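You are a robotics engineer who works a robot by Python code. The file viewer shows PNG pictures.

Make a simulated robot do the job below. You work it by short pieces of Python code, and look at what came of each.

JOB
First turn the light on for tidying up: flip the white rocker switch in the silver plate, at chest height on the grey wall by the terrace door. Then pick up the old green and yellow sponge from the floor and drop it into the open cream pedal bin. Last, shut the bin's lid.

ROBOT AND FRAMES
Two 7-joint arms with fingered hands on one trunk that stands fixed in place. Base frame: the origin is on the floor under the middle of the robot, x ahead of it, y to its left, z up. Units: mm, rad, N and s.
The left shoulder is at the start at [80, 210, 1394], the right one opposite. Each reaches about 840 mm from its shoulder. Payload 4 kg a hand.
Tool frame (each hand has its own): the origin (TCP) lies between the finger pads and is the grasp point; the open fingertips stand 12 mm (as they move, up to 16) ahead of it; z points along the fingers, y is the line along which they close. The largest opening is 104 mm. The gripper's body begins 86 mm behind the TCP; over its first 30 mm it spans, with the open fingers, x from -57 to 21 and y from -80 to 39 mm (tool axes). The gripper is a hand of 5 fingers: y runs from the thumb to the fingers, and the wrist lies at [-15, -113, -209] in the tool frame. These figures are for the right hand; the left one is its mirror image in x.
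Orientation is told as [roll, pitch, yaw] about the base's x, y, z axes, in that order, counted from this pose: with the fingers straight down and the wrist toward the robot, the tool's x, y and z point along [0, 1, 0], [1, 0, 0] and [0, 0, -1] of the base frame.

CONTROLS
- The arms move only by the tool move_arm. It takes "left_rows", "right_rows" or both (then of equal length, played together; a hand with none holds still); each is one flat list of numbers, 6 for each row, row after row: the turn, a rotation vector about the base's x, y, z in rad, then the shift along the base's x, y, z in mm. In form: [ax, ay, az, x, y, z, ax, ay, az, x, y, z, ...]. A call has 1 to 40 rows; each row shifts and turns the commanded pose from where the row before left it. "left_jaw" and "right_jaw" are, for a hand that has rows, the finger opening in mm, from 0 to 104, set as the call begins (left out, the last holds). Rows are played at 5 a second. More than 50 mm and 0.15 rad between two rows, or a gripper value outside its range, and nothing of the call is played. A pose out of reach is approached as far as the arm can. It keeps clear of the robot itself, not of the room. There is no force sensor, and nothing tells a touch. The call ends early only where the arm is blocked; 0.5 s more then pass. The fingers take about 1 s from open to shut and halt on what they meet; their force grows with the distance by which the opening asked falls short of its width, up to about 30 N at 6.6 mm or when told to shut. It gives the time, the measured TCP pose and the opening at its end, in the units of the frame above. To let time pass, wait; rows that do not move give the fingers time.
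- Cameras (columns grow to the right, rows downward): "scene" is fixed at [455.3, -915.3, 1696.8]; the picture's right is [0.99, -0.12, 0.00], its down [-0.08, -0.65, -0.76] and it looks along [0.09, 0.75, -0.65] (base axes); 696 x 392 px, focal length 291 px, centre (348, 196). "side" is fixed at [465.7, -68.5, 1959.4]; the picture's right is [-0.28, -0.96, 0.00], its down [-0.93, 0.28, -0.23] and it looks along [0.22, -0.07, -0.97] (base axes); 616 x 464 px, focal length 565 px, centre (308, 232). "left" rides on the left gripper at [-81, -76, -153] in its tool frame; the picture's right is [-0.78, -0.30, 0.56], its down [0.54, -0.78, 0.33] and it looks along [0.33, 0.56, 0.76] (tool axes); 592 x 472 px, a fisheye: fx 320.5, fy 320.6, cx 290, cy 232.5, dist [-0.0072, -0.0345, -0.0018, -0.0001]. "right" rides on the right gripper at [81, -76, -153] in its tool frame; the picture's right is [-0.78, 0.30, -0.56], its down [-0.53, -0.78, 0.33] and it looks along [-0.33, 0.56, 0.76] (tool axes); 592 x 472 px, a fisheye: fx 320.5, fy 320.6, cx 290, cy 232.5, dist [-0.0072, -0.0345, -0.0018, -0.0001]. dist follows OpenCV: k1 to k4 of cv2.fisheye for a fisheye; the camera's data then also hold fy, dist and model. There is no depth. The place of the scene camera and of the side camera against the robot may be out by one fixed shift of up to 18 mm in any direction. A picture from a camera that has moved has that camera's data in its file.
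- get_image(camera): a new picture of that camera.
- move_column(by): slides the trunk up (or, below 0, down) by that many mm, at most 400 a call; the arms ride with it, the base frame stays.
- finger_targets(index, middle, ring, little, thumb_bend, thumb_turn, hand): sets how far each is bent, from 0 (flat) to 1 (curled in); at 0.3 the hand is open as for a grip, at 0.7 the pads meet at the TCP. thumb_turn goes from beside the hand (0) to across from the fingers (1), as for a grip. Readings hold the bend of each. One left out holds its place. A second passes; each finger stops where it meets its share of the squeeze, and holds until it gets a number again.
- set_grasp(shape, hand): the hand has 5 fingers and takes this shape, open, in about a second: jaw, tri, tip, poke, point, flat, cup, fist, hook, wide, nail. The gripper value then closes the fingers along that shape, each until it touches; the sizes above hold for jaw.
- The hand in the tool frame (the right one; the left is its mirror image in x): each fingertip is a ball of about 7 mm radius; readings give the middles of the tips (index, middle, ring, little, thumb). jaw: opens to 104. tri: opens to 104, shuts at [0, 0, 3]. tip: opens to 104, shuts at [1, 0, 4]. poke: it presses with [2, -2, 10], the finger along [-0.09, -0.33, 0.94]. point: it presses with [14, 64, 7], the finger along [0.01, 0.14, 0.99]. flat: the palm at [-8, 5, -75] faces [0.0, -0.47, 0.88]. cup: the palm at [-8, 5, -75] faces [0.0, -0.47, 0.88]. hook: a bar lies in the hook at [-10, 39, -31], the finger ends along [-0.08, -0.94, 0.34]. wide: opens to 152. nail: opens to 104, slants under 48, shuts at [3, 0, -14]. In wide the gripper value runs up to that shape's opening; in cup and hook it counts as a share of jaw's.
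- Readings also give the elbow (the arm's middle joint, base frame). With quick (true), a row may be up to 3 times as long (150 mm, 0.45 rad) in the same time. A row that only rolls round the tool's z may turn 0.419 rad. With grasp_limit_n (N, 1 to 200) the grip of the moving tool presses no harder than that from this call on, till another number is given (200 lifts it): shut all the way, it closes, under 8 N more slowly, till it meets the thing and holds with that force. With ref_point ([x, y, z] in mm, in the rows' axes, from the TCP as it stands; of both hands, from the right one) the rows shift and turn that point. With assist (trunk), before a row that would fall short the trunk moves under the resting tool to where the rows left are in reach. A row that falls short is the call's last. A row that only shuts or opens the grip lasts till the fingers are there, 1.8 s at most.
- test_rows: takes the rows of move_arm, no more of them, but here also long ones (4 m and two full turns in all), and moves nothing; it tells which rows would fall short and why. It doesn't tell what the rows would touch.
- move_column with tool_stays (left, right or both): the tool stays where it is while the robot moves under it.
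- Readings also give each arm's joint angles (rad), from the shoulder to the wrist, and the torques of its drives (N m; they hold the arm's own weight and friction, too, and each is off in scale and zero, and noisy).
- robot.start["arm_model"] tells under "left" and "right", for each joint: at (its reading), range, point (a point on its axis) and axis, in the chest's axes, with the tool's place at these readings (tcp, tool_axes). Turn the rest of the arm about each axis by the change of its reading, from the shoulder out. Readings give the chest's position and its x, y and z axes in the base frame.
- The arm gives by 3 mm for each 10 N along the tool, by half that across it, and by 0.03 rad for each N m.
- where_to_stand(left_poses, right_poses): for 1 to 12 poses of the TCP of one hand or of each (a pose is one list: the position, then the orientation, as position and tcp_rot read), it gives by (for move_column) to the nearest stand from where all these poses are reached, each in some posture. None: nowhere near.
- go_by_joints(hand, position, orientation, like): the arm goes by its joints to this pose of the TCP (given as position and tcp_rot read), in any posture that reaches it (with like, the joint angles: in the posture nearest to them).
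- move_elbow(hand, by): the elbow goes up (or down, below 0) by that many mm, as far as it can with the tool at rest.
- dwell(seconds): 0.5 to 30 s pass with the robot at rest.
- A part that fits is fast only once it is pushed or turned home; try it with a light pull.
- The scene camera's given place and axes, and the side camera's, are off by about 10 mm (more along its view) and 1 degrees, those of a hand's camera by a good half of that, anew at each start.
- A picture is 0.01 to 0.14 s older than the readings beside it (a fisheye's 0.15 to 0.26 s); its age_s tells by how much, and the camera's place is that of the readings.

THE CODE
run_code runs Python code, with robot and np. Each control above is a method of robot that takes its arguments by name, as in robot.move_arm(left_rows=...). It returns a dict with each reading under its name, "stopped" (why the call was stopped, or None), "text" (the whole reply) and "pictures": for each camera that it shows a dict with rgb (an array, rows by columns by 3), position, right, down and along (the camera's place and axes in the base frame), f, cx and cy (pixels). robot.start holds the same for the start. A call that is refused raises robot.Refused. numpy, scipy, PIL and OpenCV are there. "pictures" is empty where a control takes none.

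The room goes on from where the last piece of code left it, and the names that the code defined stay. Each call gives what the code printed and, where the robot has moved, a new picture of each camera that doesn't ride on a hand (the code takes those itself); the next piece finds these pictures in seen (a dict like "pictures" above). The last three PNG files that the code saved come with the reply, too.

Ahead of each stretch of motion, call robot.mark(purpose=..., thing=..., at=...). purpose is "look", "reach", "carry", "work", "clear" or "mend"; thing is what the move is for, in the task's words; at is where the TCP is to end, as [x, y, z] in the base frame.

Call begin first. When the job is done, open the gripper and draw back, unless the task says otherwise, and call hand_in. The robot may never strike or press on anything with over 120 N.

Request:
begin()

```text
The code runs in /workdir/runs/start0.
t: 0.0
left_position: [490.2, 66.3, 1420.9]
left_tcp_rot: [0.0, 0.002, 0.002]
left_opening: 103.7
left_shape: jaw
left_bend: [0.3, 0.3, 0.3, 0.3, 0.3, 0.97]
left_fingertips: [[-5.8, 58.3, 3.0], [11.3, 59.5, 3.9], [27.5, 60.3, -0.9], [43.4, 56.2, -18.5], [-0.3, -58.6, 2.3]]
left_joint angles: [0.403, 1.902, -0.99, 1.557, 1.285, -1.89, 1.072]
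left_joint torques: [0.08, 12.11, 4.25, -1.06, -0.79, 0.42, 0.0]
left_elbow: [336.1, 339.0, 1483.1]
right_position: [357.7, -233.9, 1407.2]
right_tcp_rot: [0.003, 0.0, 0.0]
right_opening: 103.7
right_shape: jaw
right_bend: [0.3, 0.3, 0.3, 0.3, 0.3, 0.97]
right_fingertips: [[5.6, 57.6, 2.7], [-10.7, 58.3, 4.1], [-28.1, 59.4, 0.3], [-43.6, 58.0, -18.9], [-0.2, -59.0, 2.2]]
right_joint angles: [1.138, 1.768, -0.579, 2.047, 1.679, -1.977, 0.944]
right_joint torques: [1.26, 8.83, 3.46, -2.98, -0.7, 0.59, -0.02]
right_elbow: [196.3, -483.8, 1439.3]
trunk travel left (down, up): [-769.0, 71.0]
chest position: [3.7, -1.8, 1393.7]
chest axes: [[1.0, -0.0002, -0.0024], [0.0002, 1.0, 0.0006], [0.0024, -0.0006, 1.0]]
at 0 s; pictures: scene, side
```

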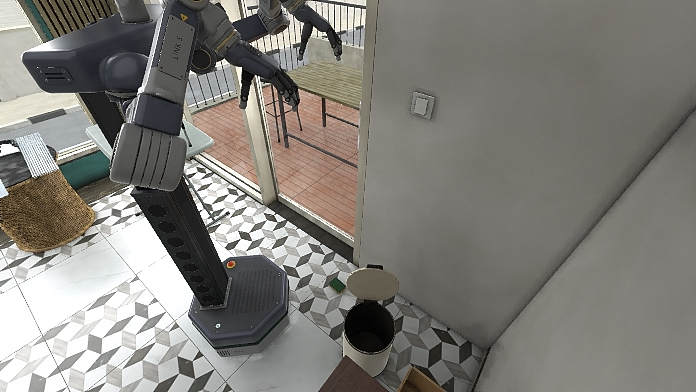

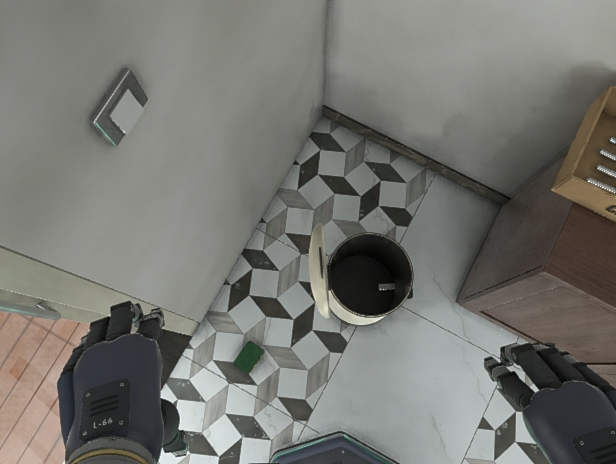

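```python
import numpy as np, cv2, json
from PIL import Image
s=robot.start
print(s.keys())
print(s['arm_model'])
P=s['pictures']
for k,v in P.items():
    print(k,{a:b for a,b in v.items() if a!='rgb'})
def save(rgb,name,box=None,sc=2):
    im=Image.fromarray(rgb)
    if box: im=im.crop(box)
    im=im.resize((int(im.width*sc),int(im.height*sc)),Image.BICUBIC); im.save(name)
save(P['scene']['rgb'],'a.png',None,2.5)
save(P['side']['rgb'],'b.png',None,2.5)
```

```text
dict_keys(['stopped', 'text', 't', 'left_position', 'left_tcp_rot', 'left_opening', 'left_shape', 'left_bend', 'left_fingertips', 'left_joint angles', 'left_joint torques', 'left_elbow', 'right_position', 'right_tcp_rot', 'right_opening', 'right_shape', 'right_bend', 'right_fingertips', 'right_joint angles', 'right_joint torques', 'right_elbow', 'trunk travel left (down, up)', 'chest position', 'chest axes', 'pictures', 'arm_model'])
{'left': {'at': [0.40317, 1.90223, -0.98873, 1.55718, 1.28456, -1.88984, 1.07233], 'range': [[-1.8675, 1.8675], [-1.15192, 2.16421], [-2.56563, 2.56563], [0.03491, 2.56563], [-2.86234, 2.86234], [-2.00713, 2.00713], [-3.00197, 3.00197]], 'point': [[76.4, 210.9, 70.1], [76.6, 210.9, 0.1], [154.8, 244.3, 29.6], [334.1, 339.0, 87.9], [333.4, 251.4, 131.9], [368.9, 81.5, 239.1], [411.1, 81.5, 183.3]], 'axis': [[-0.0024, 0.0006, 1.0], [0.3924, -0.9198, 0.0015], [-0.869, -0.3712, -0.3273], [0.4676, -0.3995, -0.7885], [-0.1739, 0.8331, -0.5251], [-0.6994, -0.4799, -0.5297], [-0.6038, 0.0, 0.7972]], 'slides': [False, False, False, False, False, False, False], 'tcp': [482.9, 66.4, 30.1], 'tool_axes': [[-0.0017, 1.0, -0.0013], [1.0, 0.0017, 0.0025], [0.0025, -0.0013, -1.0]]}, 'right': {'at': [1.13778, 1.76749, -0.57875, 2.04692, 1.67988, -1.97676, 0.94422], 'range': [[-1.8675, 1.8675], [-1.15192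, 2.16421], [-2.56563, 2.56563], [0.03491, 2.56563], [-2.86234, 2.86234], [-2.00713, 2.00713], [-3.00197, 3.00197]], 'point': [[76.4, -209.1, 70.4], [76.6, -209.1, 0.4], [113.6, -289.2, 18.2], [191.4, -483.7, 43.1], [198.4, -399.9, 93.5], [237.2, -248.0, 224.1], [279.6, -248.0, 168.3]], 'axis': [[0.0024, -0.0006, -1.0], [-0.9077, -0.4196, -0.0019], [0.4111, -0.8901, 0.197], [-0.806, -0.2539, 0.5346], [0.1901, 0.7444, 0.6401], [0.6449, -0.5862, 0.4903], [0.605, -0.0004, -0.7962]], 'slides': [False, False, False, False, False, False, False], 'tcp': [351.5, -233.1, 15.3], 'tool_axes': [[0.0002, 1.0, -0.0004], [1.0, -0.0002, 0.004], [0.004, -0.0004, -1.0]]}}
scene {'position': array([ 455.3, -915.3, 1696.8]), 'right': array([ 0.9925, -0.122 ,  0.    ]), 'down': array([-0.0798, -0.6489, -0.7567]), 'along': array([ 0.0923,  0.751 , -0.6538]), 'f': 291.4, 'cx': 348.0, 'cy': 196.0, 'age_s': 0.08}
right {'position': array([ 281.4, -153.2, 1559.8]), 'right': array([ 0.2968, -0.7766,  0.5556]), 'down': array([-0.7783, -0.5339, -0.3306]), 'along': array([ 0.5533, -0.3343, -0.7629]), 'f': 320.5, 'cx': 290.0, 'cy': 232.5, 'fy': 320.6, 'dist': array([-0.0072, -0.0345, -0.0018, -0.0001]), 'model': 'fisheye', 'age_s': 0.204}
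left {'position': array([ 413.1,  -16.2, 1573.9]), 'right': array([-0.2963, -0.7767, -0.5558]), 'down': array([-0.7787,  0.5334, -0.3304]), 'along': array([ 0.5531,  0.3349, -0.7629]), 'f': 320.5, 'cx': 290.0, 'cy': 232.5, 'fy': 320.6, 'dist': array([-0.0072, -0.0345, -0.0018, -0.0001]), 'model': 'fisheye', 'age_s': 0.176}
side {'position': array([ 465.7,  -68.5, 1959.4]), 'right': array([-0.2828, -0.9592,  0.    ]), 'down': array([-0.9335,  0.2752, -0.2298]), 'along': array([ 0.2204, -0.065 , -0.9732]), 'f': 565.1, 'cx': 308.0, 'cy': 232.0, 'age_s': 0.061}
at 0 s; pictures: a.png, b.png
```

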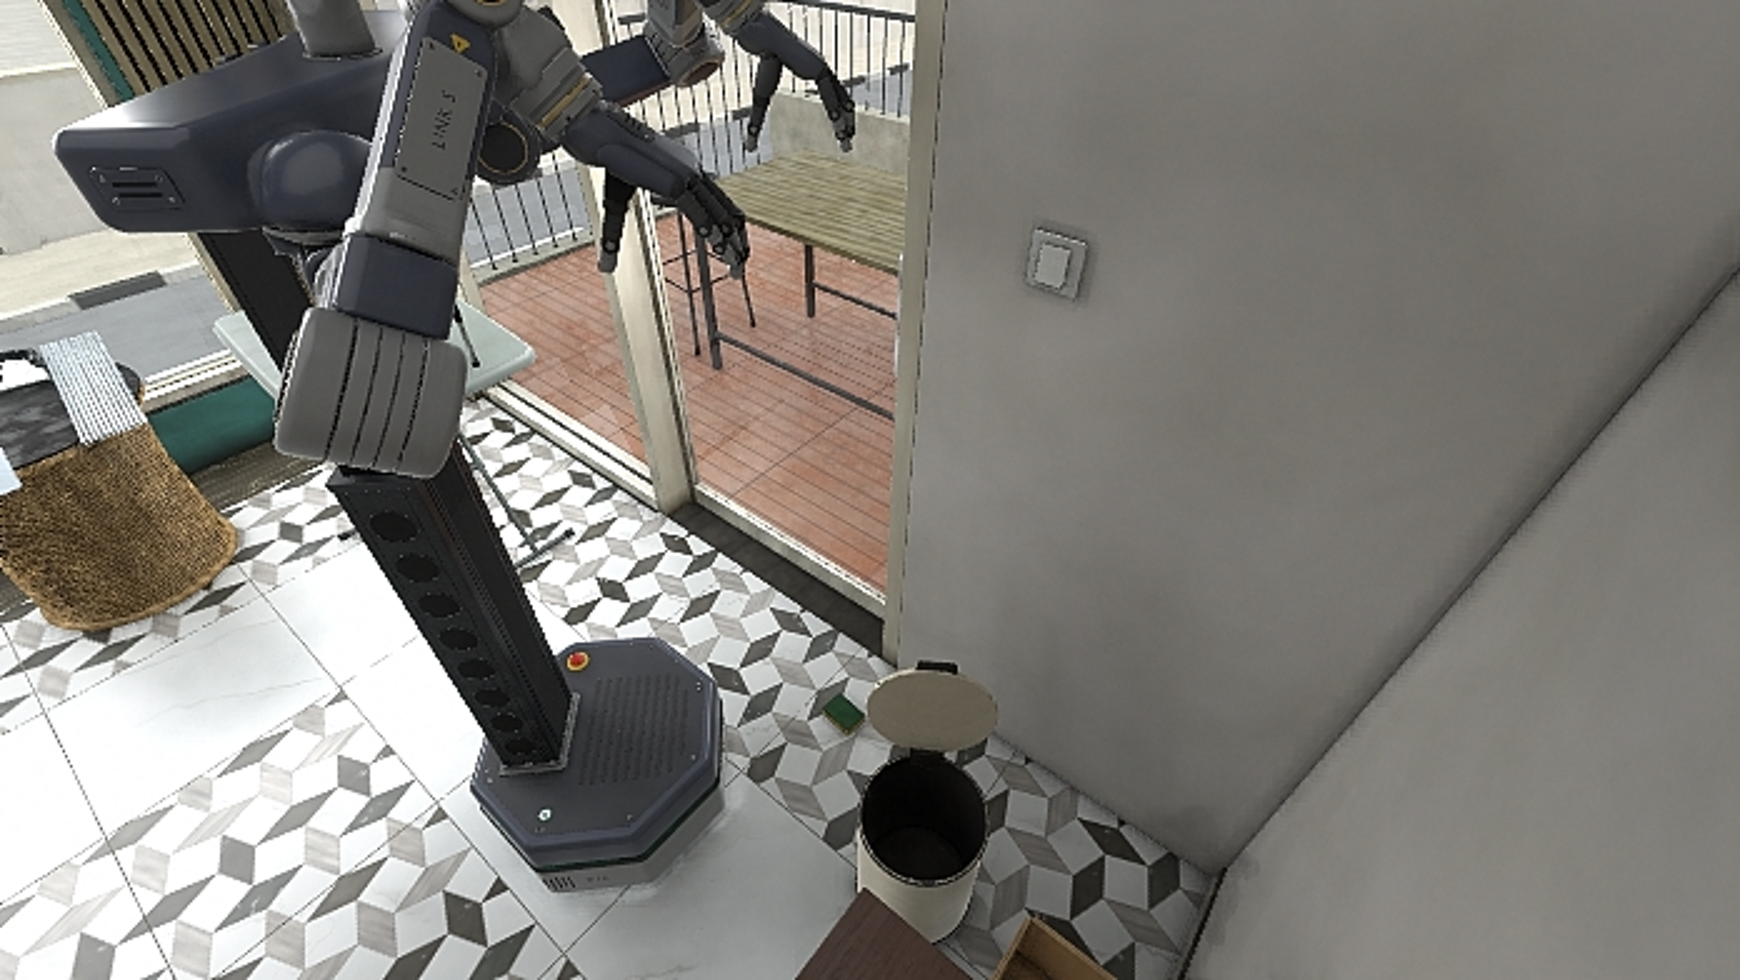

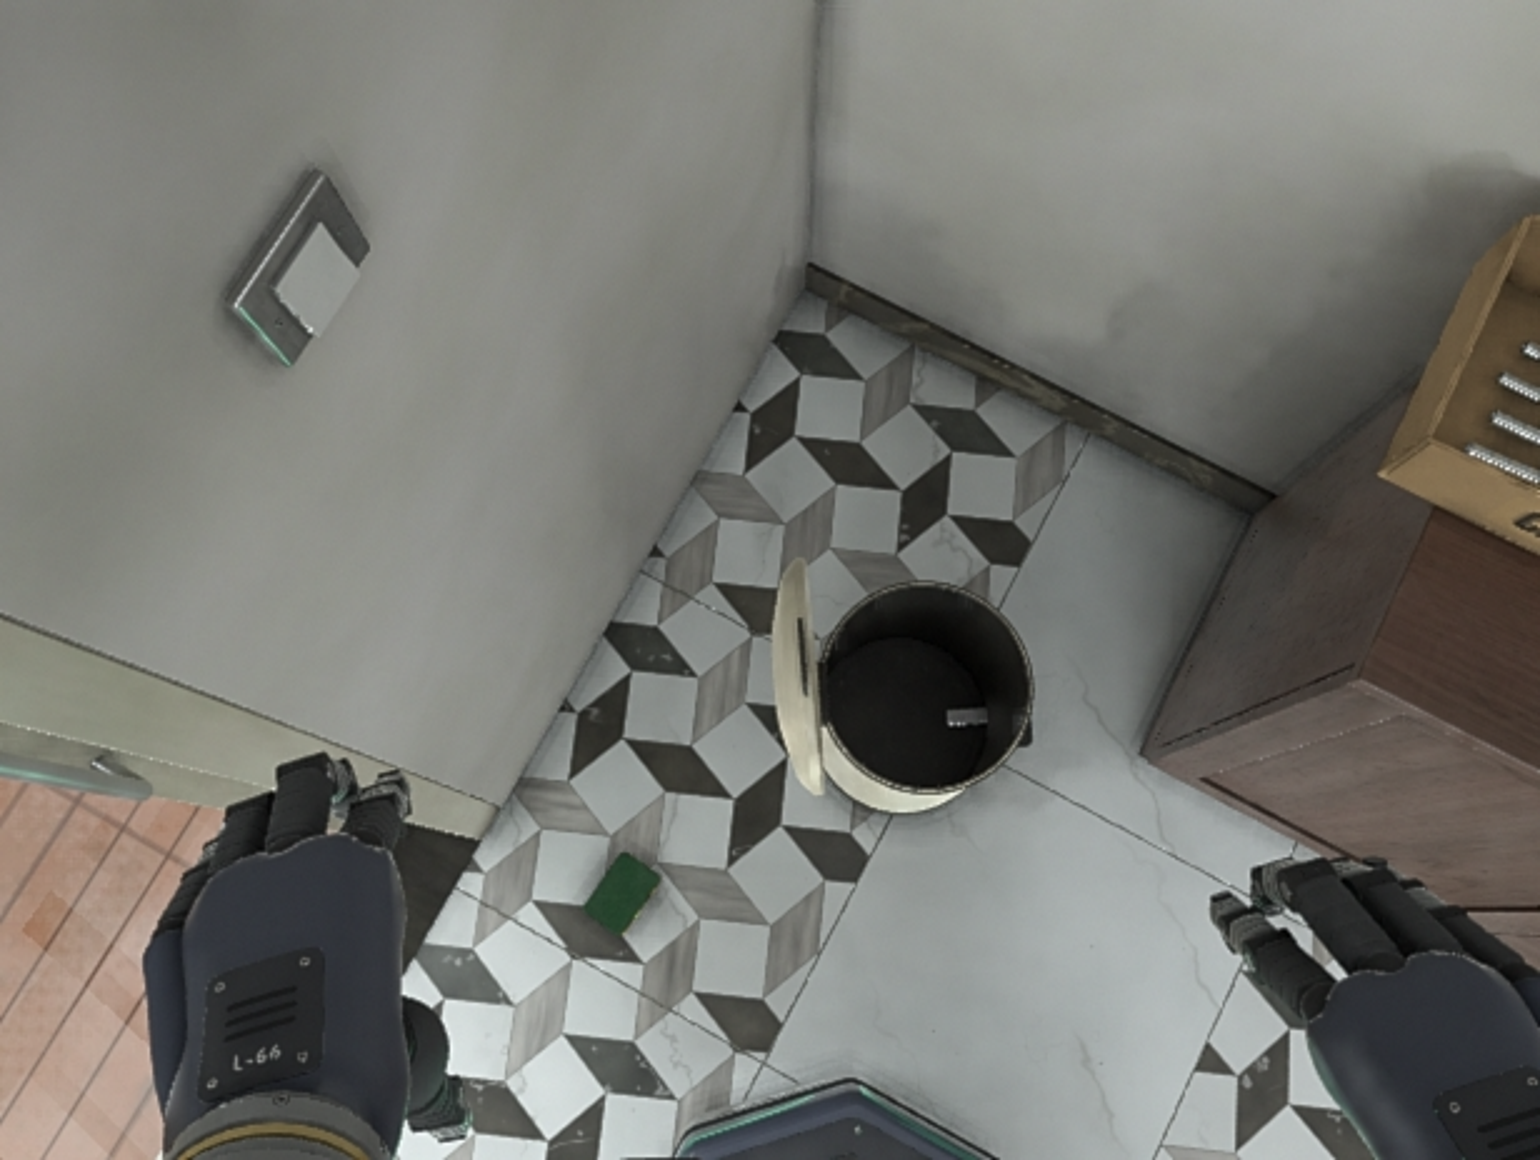

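```python
save(P['left']['rgb'],'a.png',None,2)
save(P['right']['rgb'],'b.png',None,2)
A=Image.fromarray(P['scene']['rgb']).crop((398,80,448,130)).resize((800,800),Image.BICUBIC)
B=Image.fromarray(P['side']['rgb']).crop((75,55,175,155)).resize((800,800),Image.BICUBIC)
C=Image.new('RGB',(1600,800));C.paste(A,(0,0));C.paste(B,(800,0));C.save('c.png')
```

```text
at 0 s; pictures: a.png, b.png, c.png
```

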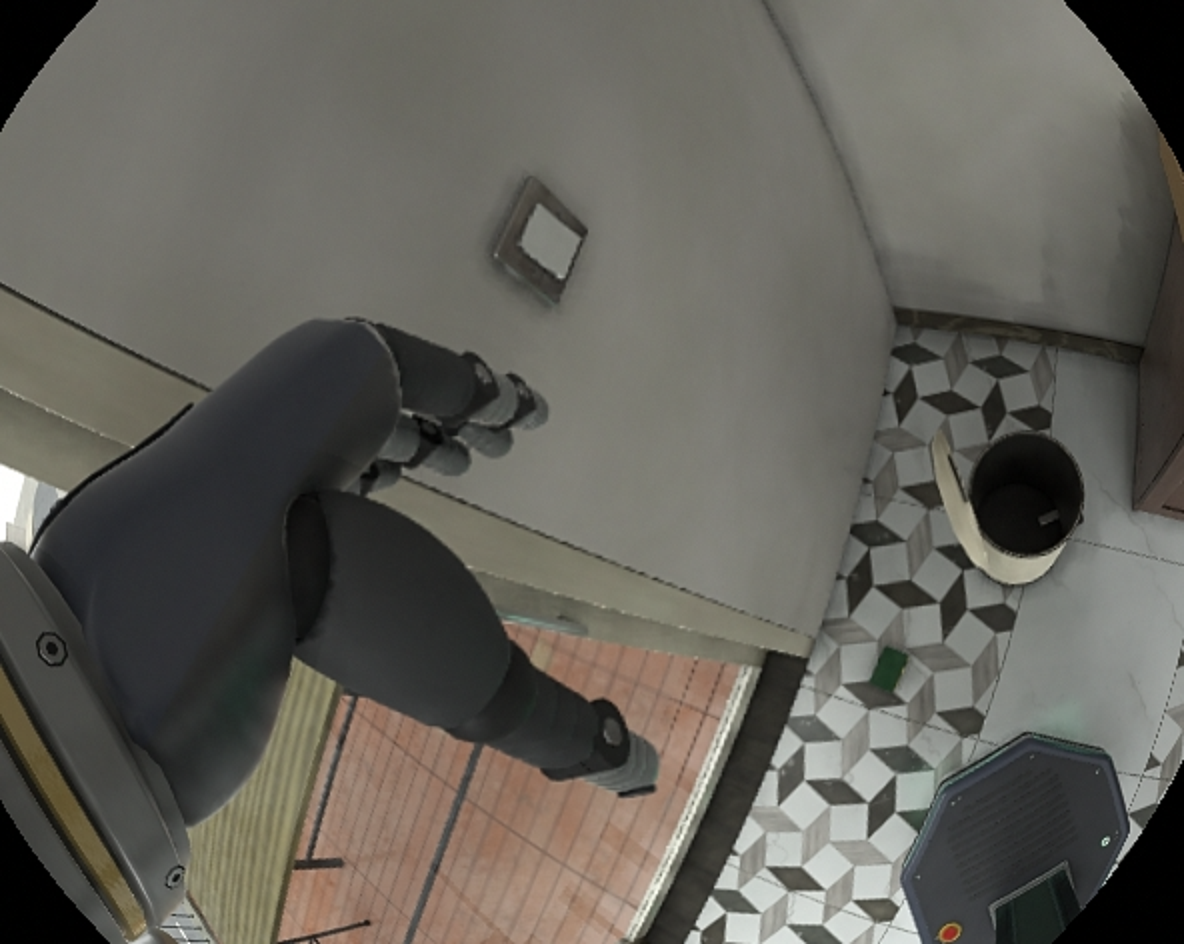

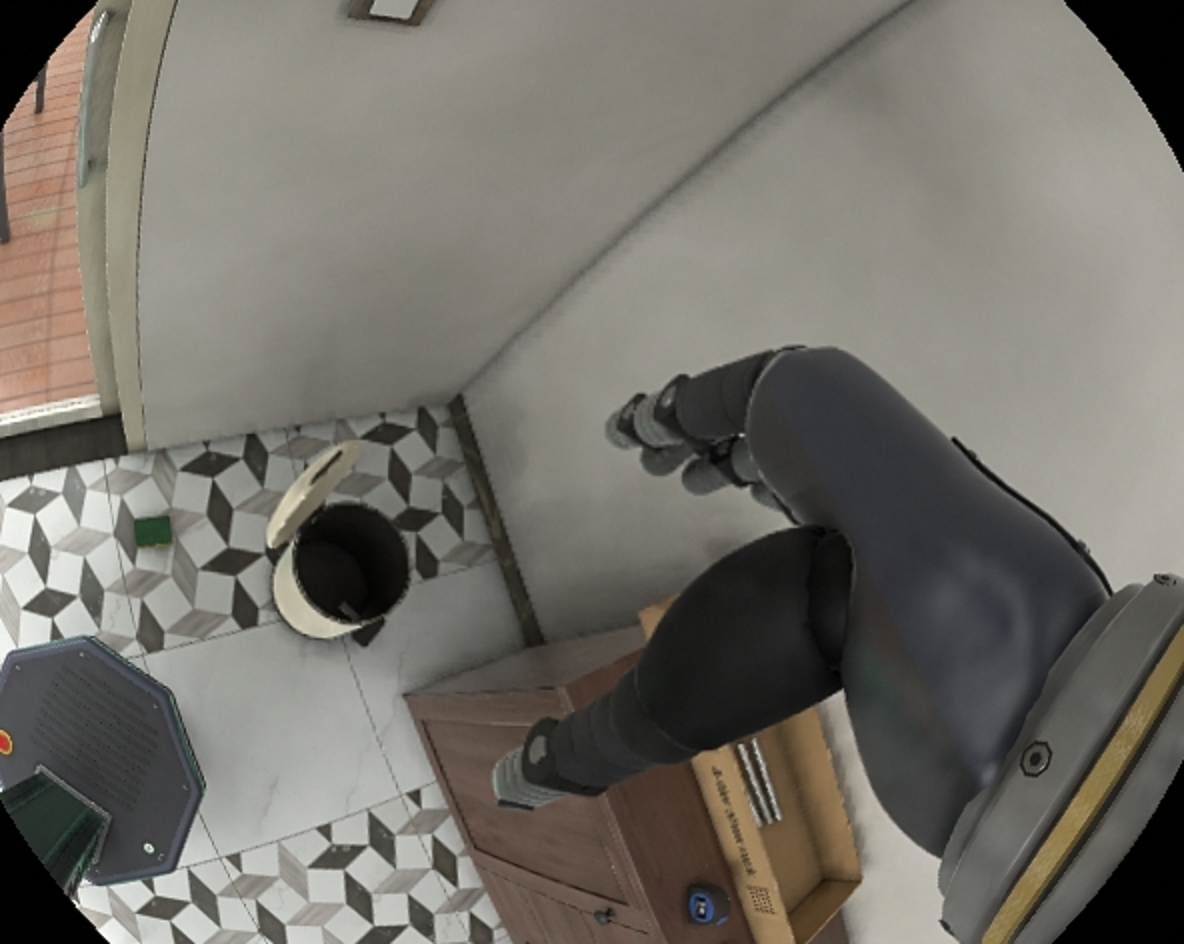

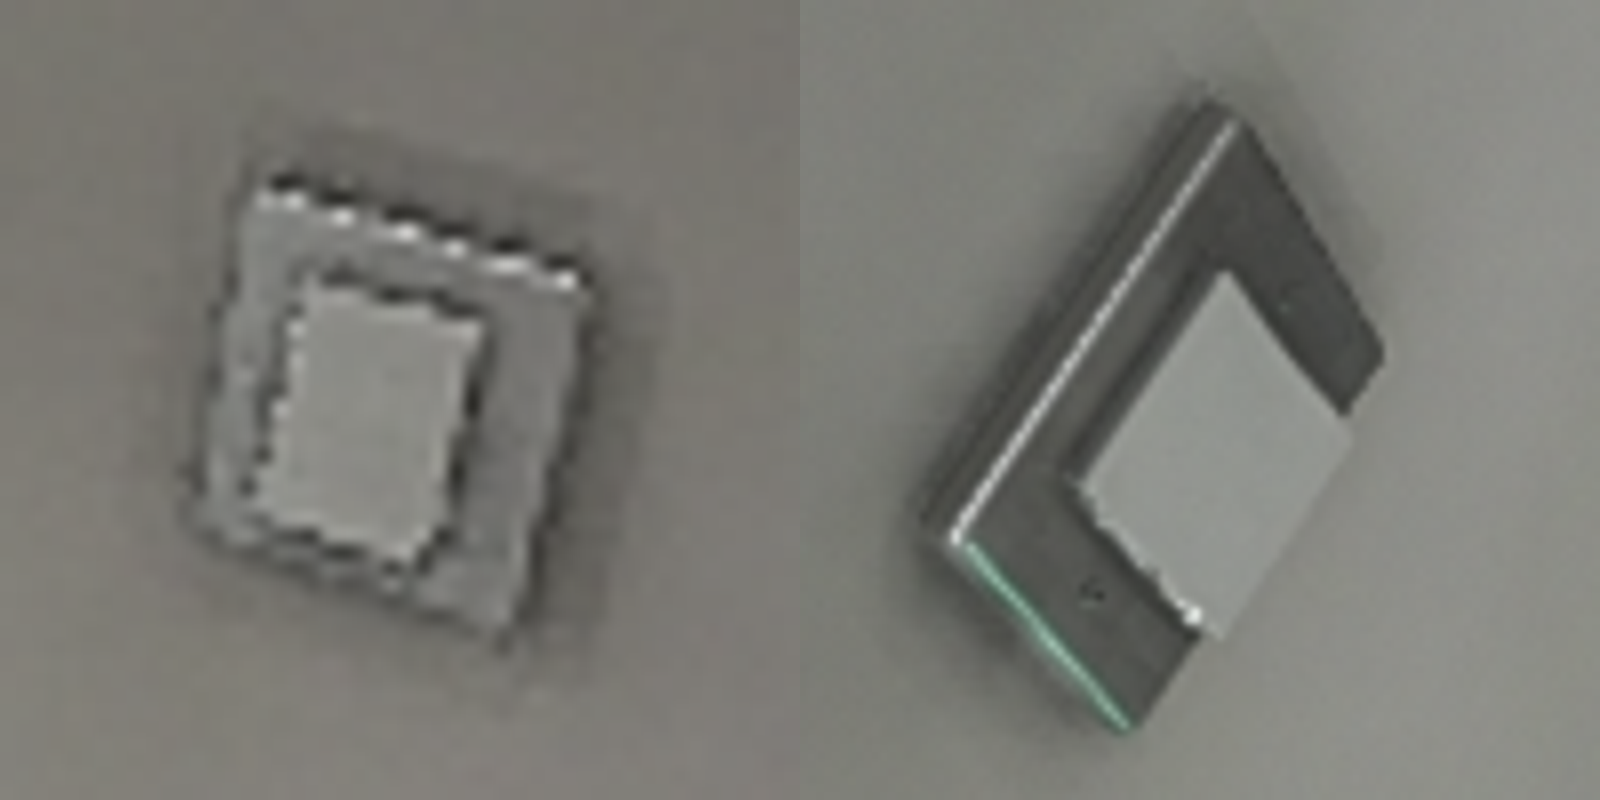

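```python
from scipy.spatial.transform import Rotation as Rot
from scipy.optimize import least_squares
from PIL import ImageDraw
def camR(c): return np.array([c['right'],c['down'],c['along']]).T
def ray(c,u,v):
    if c.get('model')=='fisheye':
        x=(u-c['cx'])/c['f'];y=(v-c['cy'])/c['fy'];td=np.hypot(x,y);k=c['dist'];t=td
        for _ in range(30):
            f=t*(1+k[0]*t**2+k[1]*t**4+k[2]*t**6+k[3]*t**8)-td
            d=1+3*k[0]*t**2+5*k[1]*t**4+7*k[2]*t**6+9*k[3]*t**8
            t-=f/d
        d=np.array([x/td*np.sin(t),y/td*np.sin(t),np.cos(t)])
    else:
        d=np.array([(u-c['cx'])/c['f'],(v-c['cy'])/c['f'],1.])
    d=camR(c)@d
    return np.array(c['position'],float),d/np.linalg.norm(d)
def proj(c,p):
    q=np.linalg.solve(camR(c),np.array(p,float)-c['position'])
    if c.get('model')=='fisheye':
        r=np.hypot(q[0],q[1]);t=np.arctan2(r,q[2]);k=c['dist']
        td=t*(1+k[0]*t**2+k[1]*t**4+k[2]*t**6+k[3]*t**8)
        return np.array([c['cx']+c['f']*td*q[0]/r,c['cy']+c['fy']*td*q[1]/r])
    return np.array([c['cx']+c['f']*q[0]/q[2],c['cy']+c['f']*q[1]/q[2]])
def tri(rs):
    A=np.zeros((3,3));b=np.zeros(3)
    for o,d in rs:
        M=np.eye(3)-np.outer(d,d);A+=M;b+=M@o
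    p=np.linalg.solve(A,b)
    return p,[round(float(np.linalg.norm(np.cross(p-o,d))),1) for o,d in rs]
def onz(c,u,v,z=0):
    o,d=ray(c,u,v);return o+d*(z-o[2])/d[2]
np.set_printoptions(precision=1,suppress=True)
def crop(rgb,box,sc,grid=10,pts=None):
    im=Image.fromarray(rgb).crop(box);im=im.resize((int(im.width*sc),int(im.height*sc)),Image.BICUBIC)
    d=ImageDraw.Draw(im)
    if grid:
        for u in range((box[0]//grid+1)*grid,box[2],grid):
            x=(u+.5-box[0])*sc;d.line([x,0,x,8],fill=(255,255,0));d.text((x+2,8),str(u),fill=(255,255,0))
        for v in range((box[1]//grid+1)*grid,box[3],grid):
            y=(v+.5-box[1])*sc;d.line([0,y,8,y],fill=(255,255,0));d.text((10,y-4),str(v),fill=(255,255,0))
    if pts is not None:
        for p in pts:
            x=(p[0]+.5-box[0])*sc;y=(p[1]+.5-box[1])*sc
            d.ellipse([x-2,y-2,x+2,y+2],fill=(255,0,0))
    return im
def row(ims,name):
    C=Image.new('RGB',(sum(i.width for i in ims),max(i.height for i in ims)));x=0
    for i in ims: C.paste(i,(x,0));x+=i.width
    C.save(name)
row([crop(P['left']['rgb'],(230,80,310,160),10),crop(P['right']['rgb'],(160,0,240,40),10)],'a.png')
row([crop(P['left']['rgb'],(400,140,592,400),4,20),crop(P['right']['rgb'],(40,180,280,380),4,20)],'b.png')
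row([crop(P['scene']['rgb'],(310,250,430,390),6,20),crop(P['side']['rgb'],(190,200,430,400),4,20)],'c.png')
```

```text
at 0 s; pictures: a.png, b.png, c.png
```

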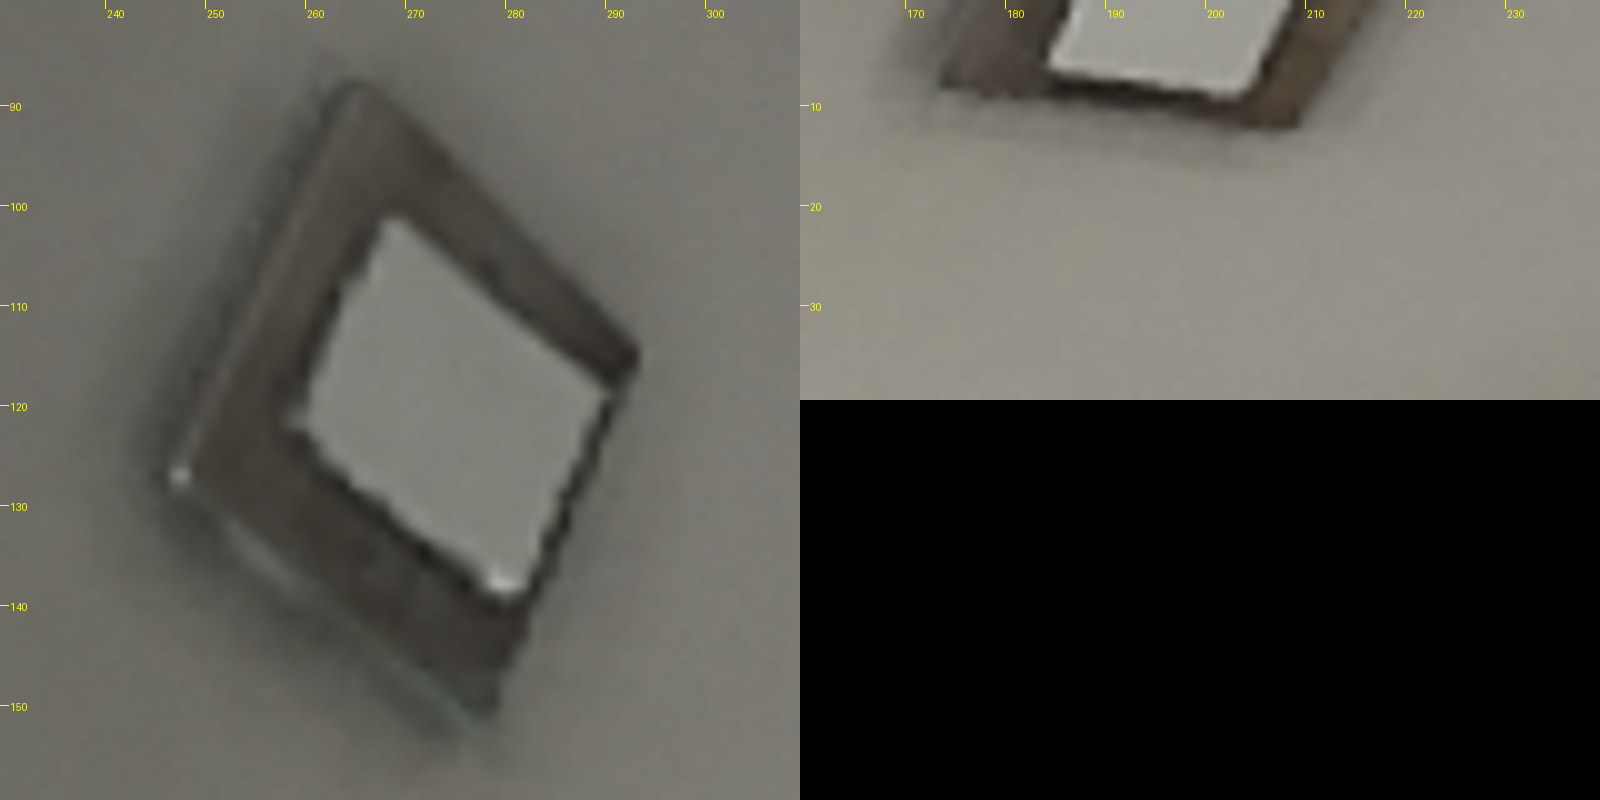

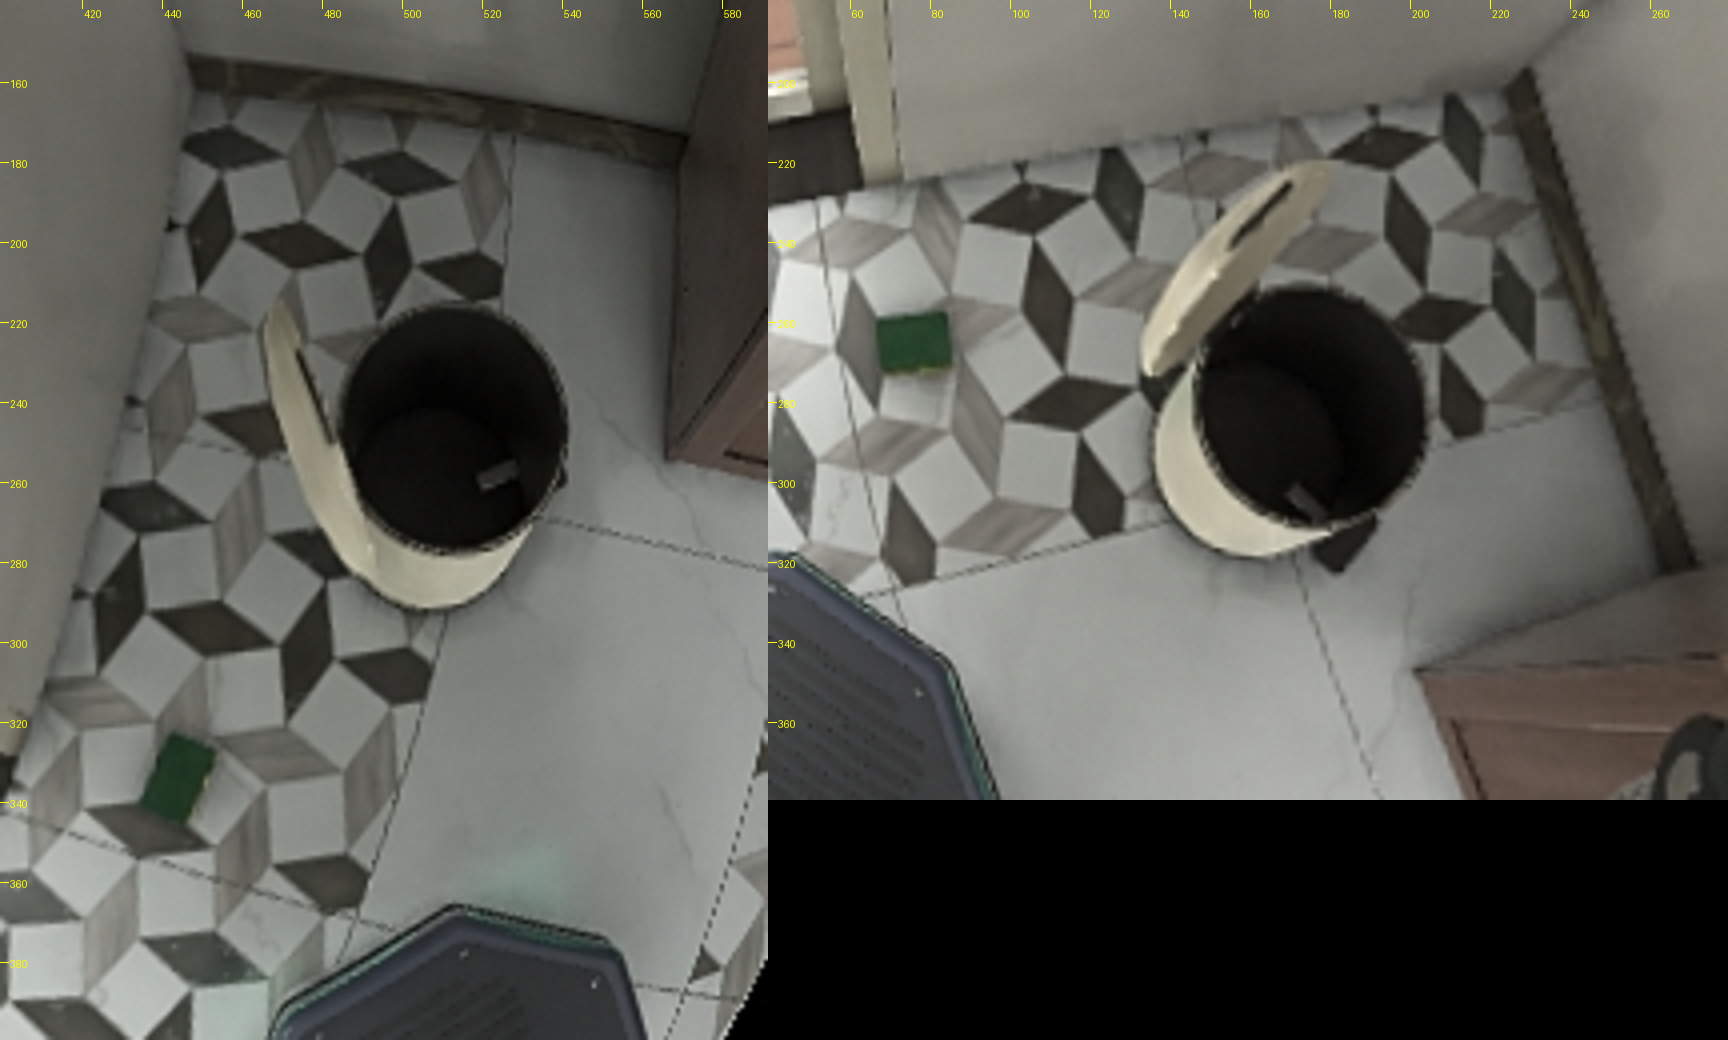

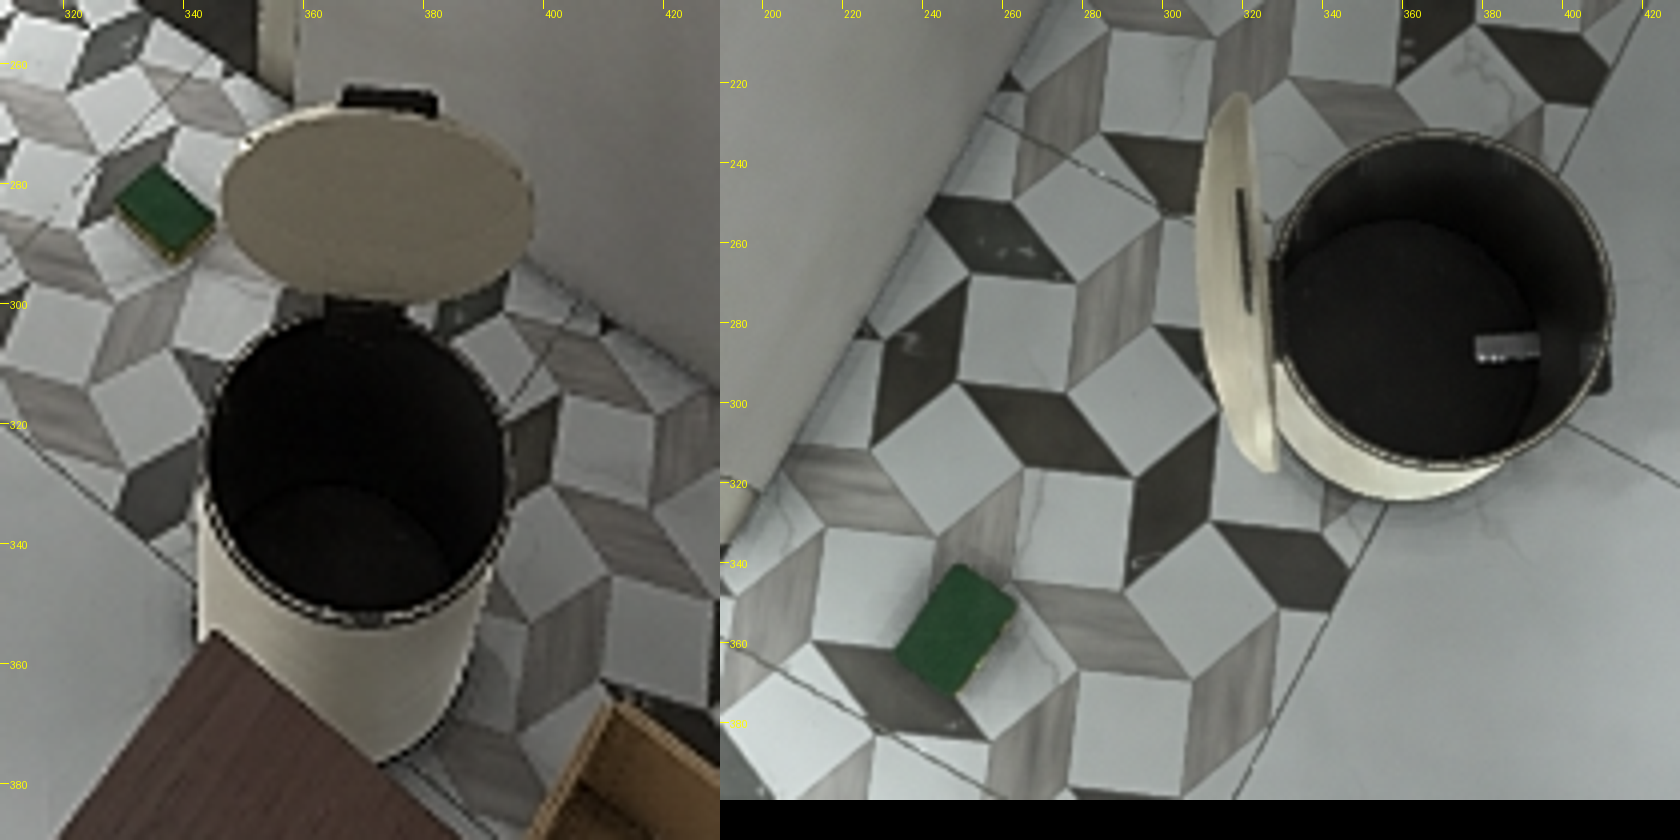

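```python
obs={
'pTL':{'left':(247.5,127),'side':(93.9,122),'scene':(413.4,91.7)},
'pTR':{'left':(265.5,88),'side':(129.1,69.5),'scene':(434.4,97.3)},
'pBR':{'left':(293.5,115),'side':(147.6,98.9),'scene':(429.4,118.9),'right':(209.3,12.3)},
'pBL':{'left':(278.5,151),'side':(116.1,145.8),'scene':(409.4,112),'right':(173.5,8.3)},
'rTL':{'left':(259,121.5),'side':(109.5,115.4),'scene':(416.6,97)},
'rTR':{'left':(268.5,101),'side':(127.6,88),'scene':(427.8,99.6)},
'rBR':{'left':(290.7,118.7),'side':(143.9,108.9),'scene':(423.8,114.8),'right':(204.2,9.3)},
'rBL':{'left':(280.5,139),'side':(126.6,134.5),'scene':(412.8,111),'right':(184.2,6.3)},
'sFL':{'left':(442.5,322.8),'right':(84,257.5),'side':(248.8,340),'scene':(345.3,285)},
'sFR':{'left':(453.3,326.5),'right':(85,272),'side':(264,349.8),'scene':(338.7,291.5)},
'sNR':{'left':(445.3,345.3),'right':(67.5,272.8),'side':(248.3,373.3),'scene':(328.7,283.3)},
'sNL':{'left':(434.5,340.8),'right':(66.8,258.5),'side':(232.8,363.3),'scene':(335.7,277)},
}
for k,o in obs.items():
    print(k,*tri([ray(P[c],*uv) for c,uv in o.items()]))
def projN(c,p):
    q=(np.linalg.inv(camR(c))@(p-c['position']).T).T
    if c.get('model')=='fisheye':
        r=np.hypot(q[:,0],q[:,1])+1e-9;t=np.arctan2(r,q[:,2]);k=c['dist']
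        td=t*(1+k[0]*t**2+k[1]*t**4+k[2]*t**6+k[3]*t**8)
        return np.stack([c['cx']+c['f']*td*q[:,0]/r,c['cy']+c['fy']*td*q[:,1]/r],1)
    return np.stack([c['cx']+c['f']*q[:,0]/q[:,2],c['cy']+c['f']*q[:,1]/q[:,2]],1)
def rect(c,xr=(-200,1300),yr=(-900,700),res=3,z=0):
    xs=np.arange(xr[1],xr[0],-res);ys=np.arange(yr[1],yr[0],-res)
    X,Y=np.meshgrid(xs,ys,indexing='ij')
    uv=projN(c,np.stack([X.ravel(),Y.ravel(),np.full(X.size,z)],1).astype(float)).astype(np.float32)
    return cv2.remap(c['rgb'],uv[:,0].reshape(X.shape),uv[:,1].reshape(X.shape),cv2.INTER_CUBIC)
Rr={k:rect(P[k],res=2) for k in P}
row([Image.fromarray(Rr[k]) for k in ['left','right']],'a.png')
row([Image.fromarray(Rr[k]) for k in ['side','scene']],'b.png')
```

```text
pTL [ 828.1  108.  1292.5] [5.1, 3.1, 7.6]
pTR [ 887.7   50.8 1292. ] [5.7, 3.7, 7.8]
pBR [ 885.5   48.1 1210.5] [5.9, 3.9, 8.6, 2.8]
pBL [ 825.2  104.2 1213.6] [5.8, 4.8, 8.2, 3.8]
rTL [ 837.8   90.7 1279.6] [5.6, 3.9, 8.4]
rTR [ 869.2   60.4 1279.9] [4.9, 4.1, 7.5]
rBR [ 863.5   54.  1224.4] [5.5, 4.4, 8.2, 2.7]
rBL [ 831.3   85.8 1226.5] [6.8, 4.8, 8.5, 3.2]
sFL [587.7  94.5  91.1] [14.0, 3.4, 9.6, 26.0]
sFR [542.6  57.2  83.5] [19.1, 4.5, 11.3, 25.6]
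sNR [486.9 126.9  77.7] [16.6, 3.3, 10.1, 26.9]
sNL [533.6 163.5  85.9] [12.9, 6.6, 7.2, 26.0]
at 0 s; pictures: a.png, b.png
```

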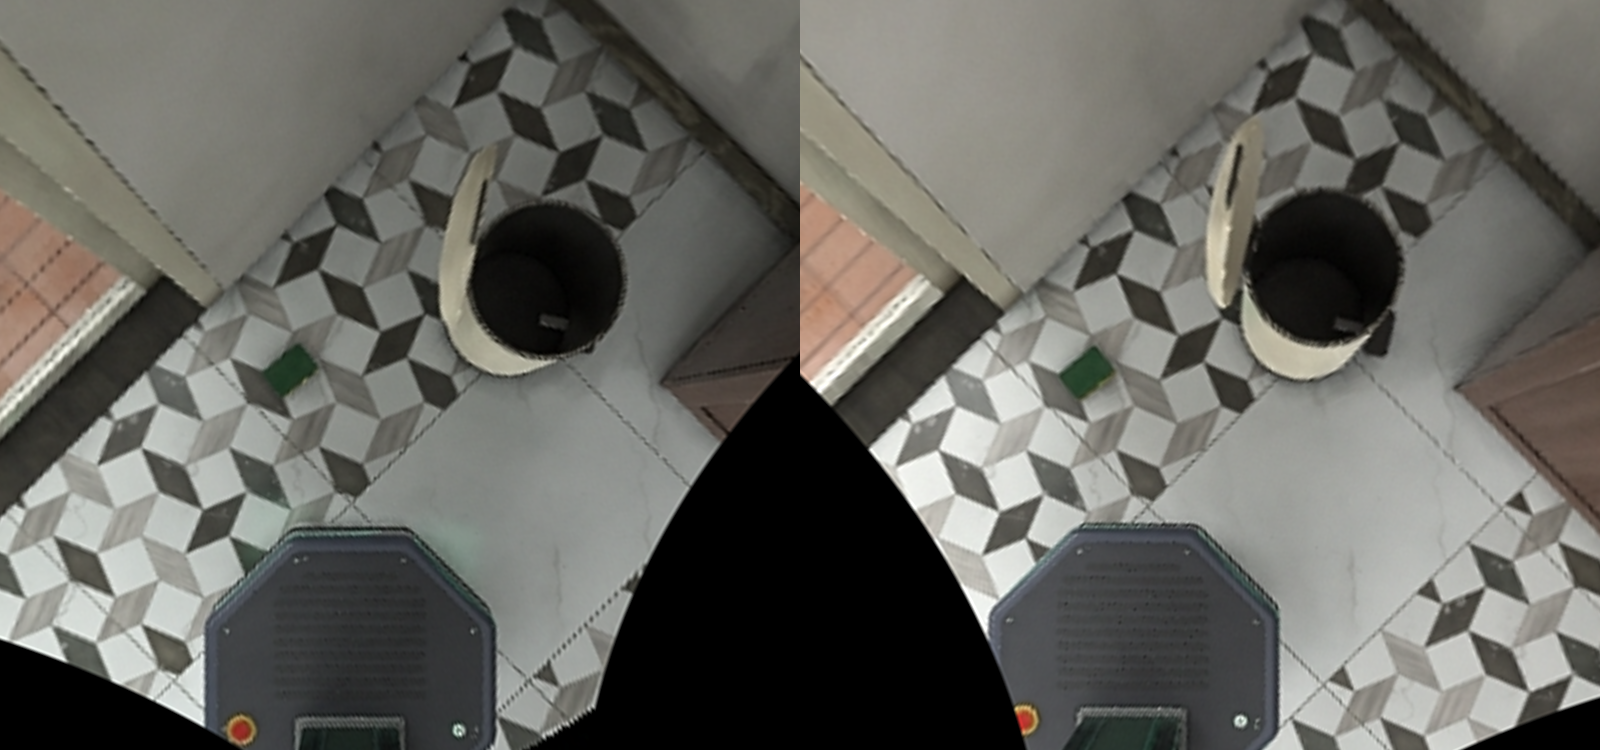

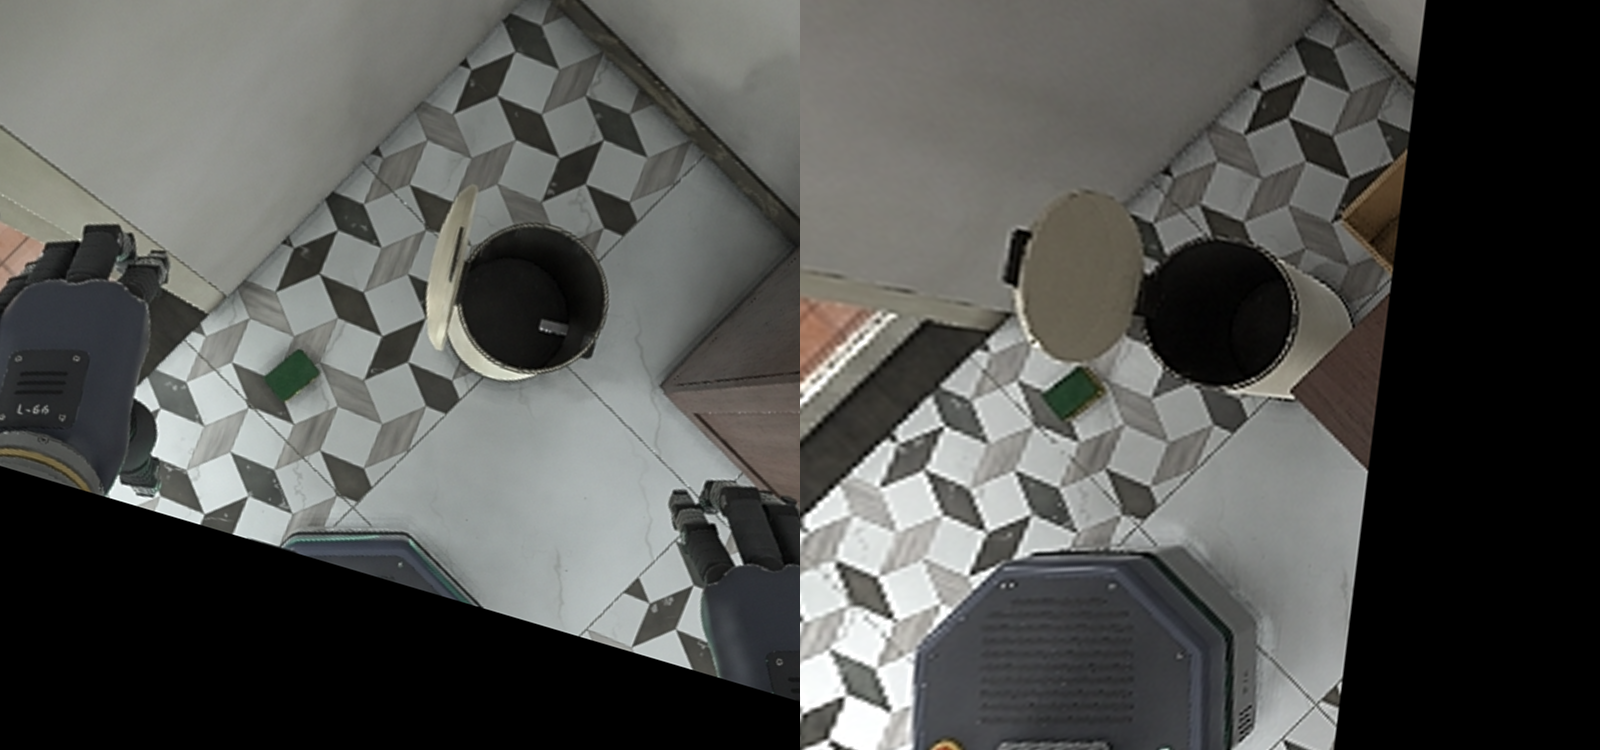

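```python
G={k:cv2.cvtColor(v,cv2.COLOR_RGB2GRAY).astype(np.float32) for k,v in Rr.items()}
def w2(i,j): return np.array([1300-2*i,700-2*j,0.])
floor=[]
h=24
for i in range(40,720,30):
  for j in range(40,770,30):
    o={}
    for ref in ['right']:
        T=G[ref][i-h:i+h,j-h:j+h]
        if T.std()<22 or T.min()<5: continue
        # exclude base, bin, cabinet, door, sponge
        p=w2(i,j)
        if p[0]<330 and abs(p[1])<350: continue
        if np.hypot(p[0]-720,p[1]+330)<290: continue
        if np.hypot(p[0]-555,p[1]-120)<100: continue
        if (p[0]-700)*0.69+(p[1]-270)*0.72>-50: continue
        if p[1]<-560 and p[0]>300: continue
        if p[0]>1180: continue
        o[ref]=proj(P[ref],p)
        for k in ['left','side','scene']:
            m=32
            if i-h-m<0 or j-h-m<0 or i+h+m>750 or j+h+m>800: continue
            S=G[k][i-h-m:i+h+m,j-h-m:j+h+m]
            r=cv2.matchTemplate(S,T,cv2.TM_CCOEFF_NORMED)
            _,mx,_,loc=cv2.minMaxLoc(r)
            if mx>0.9 and 0<loc[0]<2*m and 0<loc[1]<2*m:
                x,y=loc
                dx=.5*(r[y,x-1]-r[y,x+1])/(r[y,x-1]-2*r[y,x]+r[y,x+1]);dy=.5*(r[y-1,x]-r[y+1,x])/(r[y-1,x]-2*r[y,x]+r[y+1,x])
                o[k]=proj(P[k],w2(i+y+dy-m,j+x+dx-m))
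    if len(o)>1: floor.append((p,o))
print(len(floor),{k:sum(k in o for p,o in floor) for k in P})
row([crop(P['scene']['rgb'],(230,0,360,125),6,10,[proj(P['scene'],np.array(s[h+'_position'])+np.array([[0,1,0],[1,0,0],[0,0,-1]])@np.array(t)) for h in ['left','right'] for t in s[h+'_fingertips']])],'a.png')
tips={h:[np.array(s[h+'_position'])+np.array([[0,1,0],[1,0,0],[0,0,-1]])@np.array(t) for t in s[h+'_fingertips']] for h in ['left','right']}
row([crop(P['side']['rgb'],(60,280,220,464),5,20,[proj(P['side'],t) for t in tips['left']]),crop(P['side']['rgb'],(460,320,616,464),5,20,[proj(P['side'],t) for t in tips['right']])],'b.png')
row([crop(P['left']['rgb'],(160,160,360,420),4,20,[proj(P['left'],t) for t in tips['left']]),crop(P['right']['rgb'],(220,160,420,420),4,20,[proj(P['right'],t) for t in tips['right']])],'c.png')
```

```text
70 {'scene': 40, 'right': 70, 'left': 63, 'side': 62}
at 0 s; pictures: a.png, b.png, c.png
```

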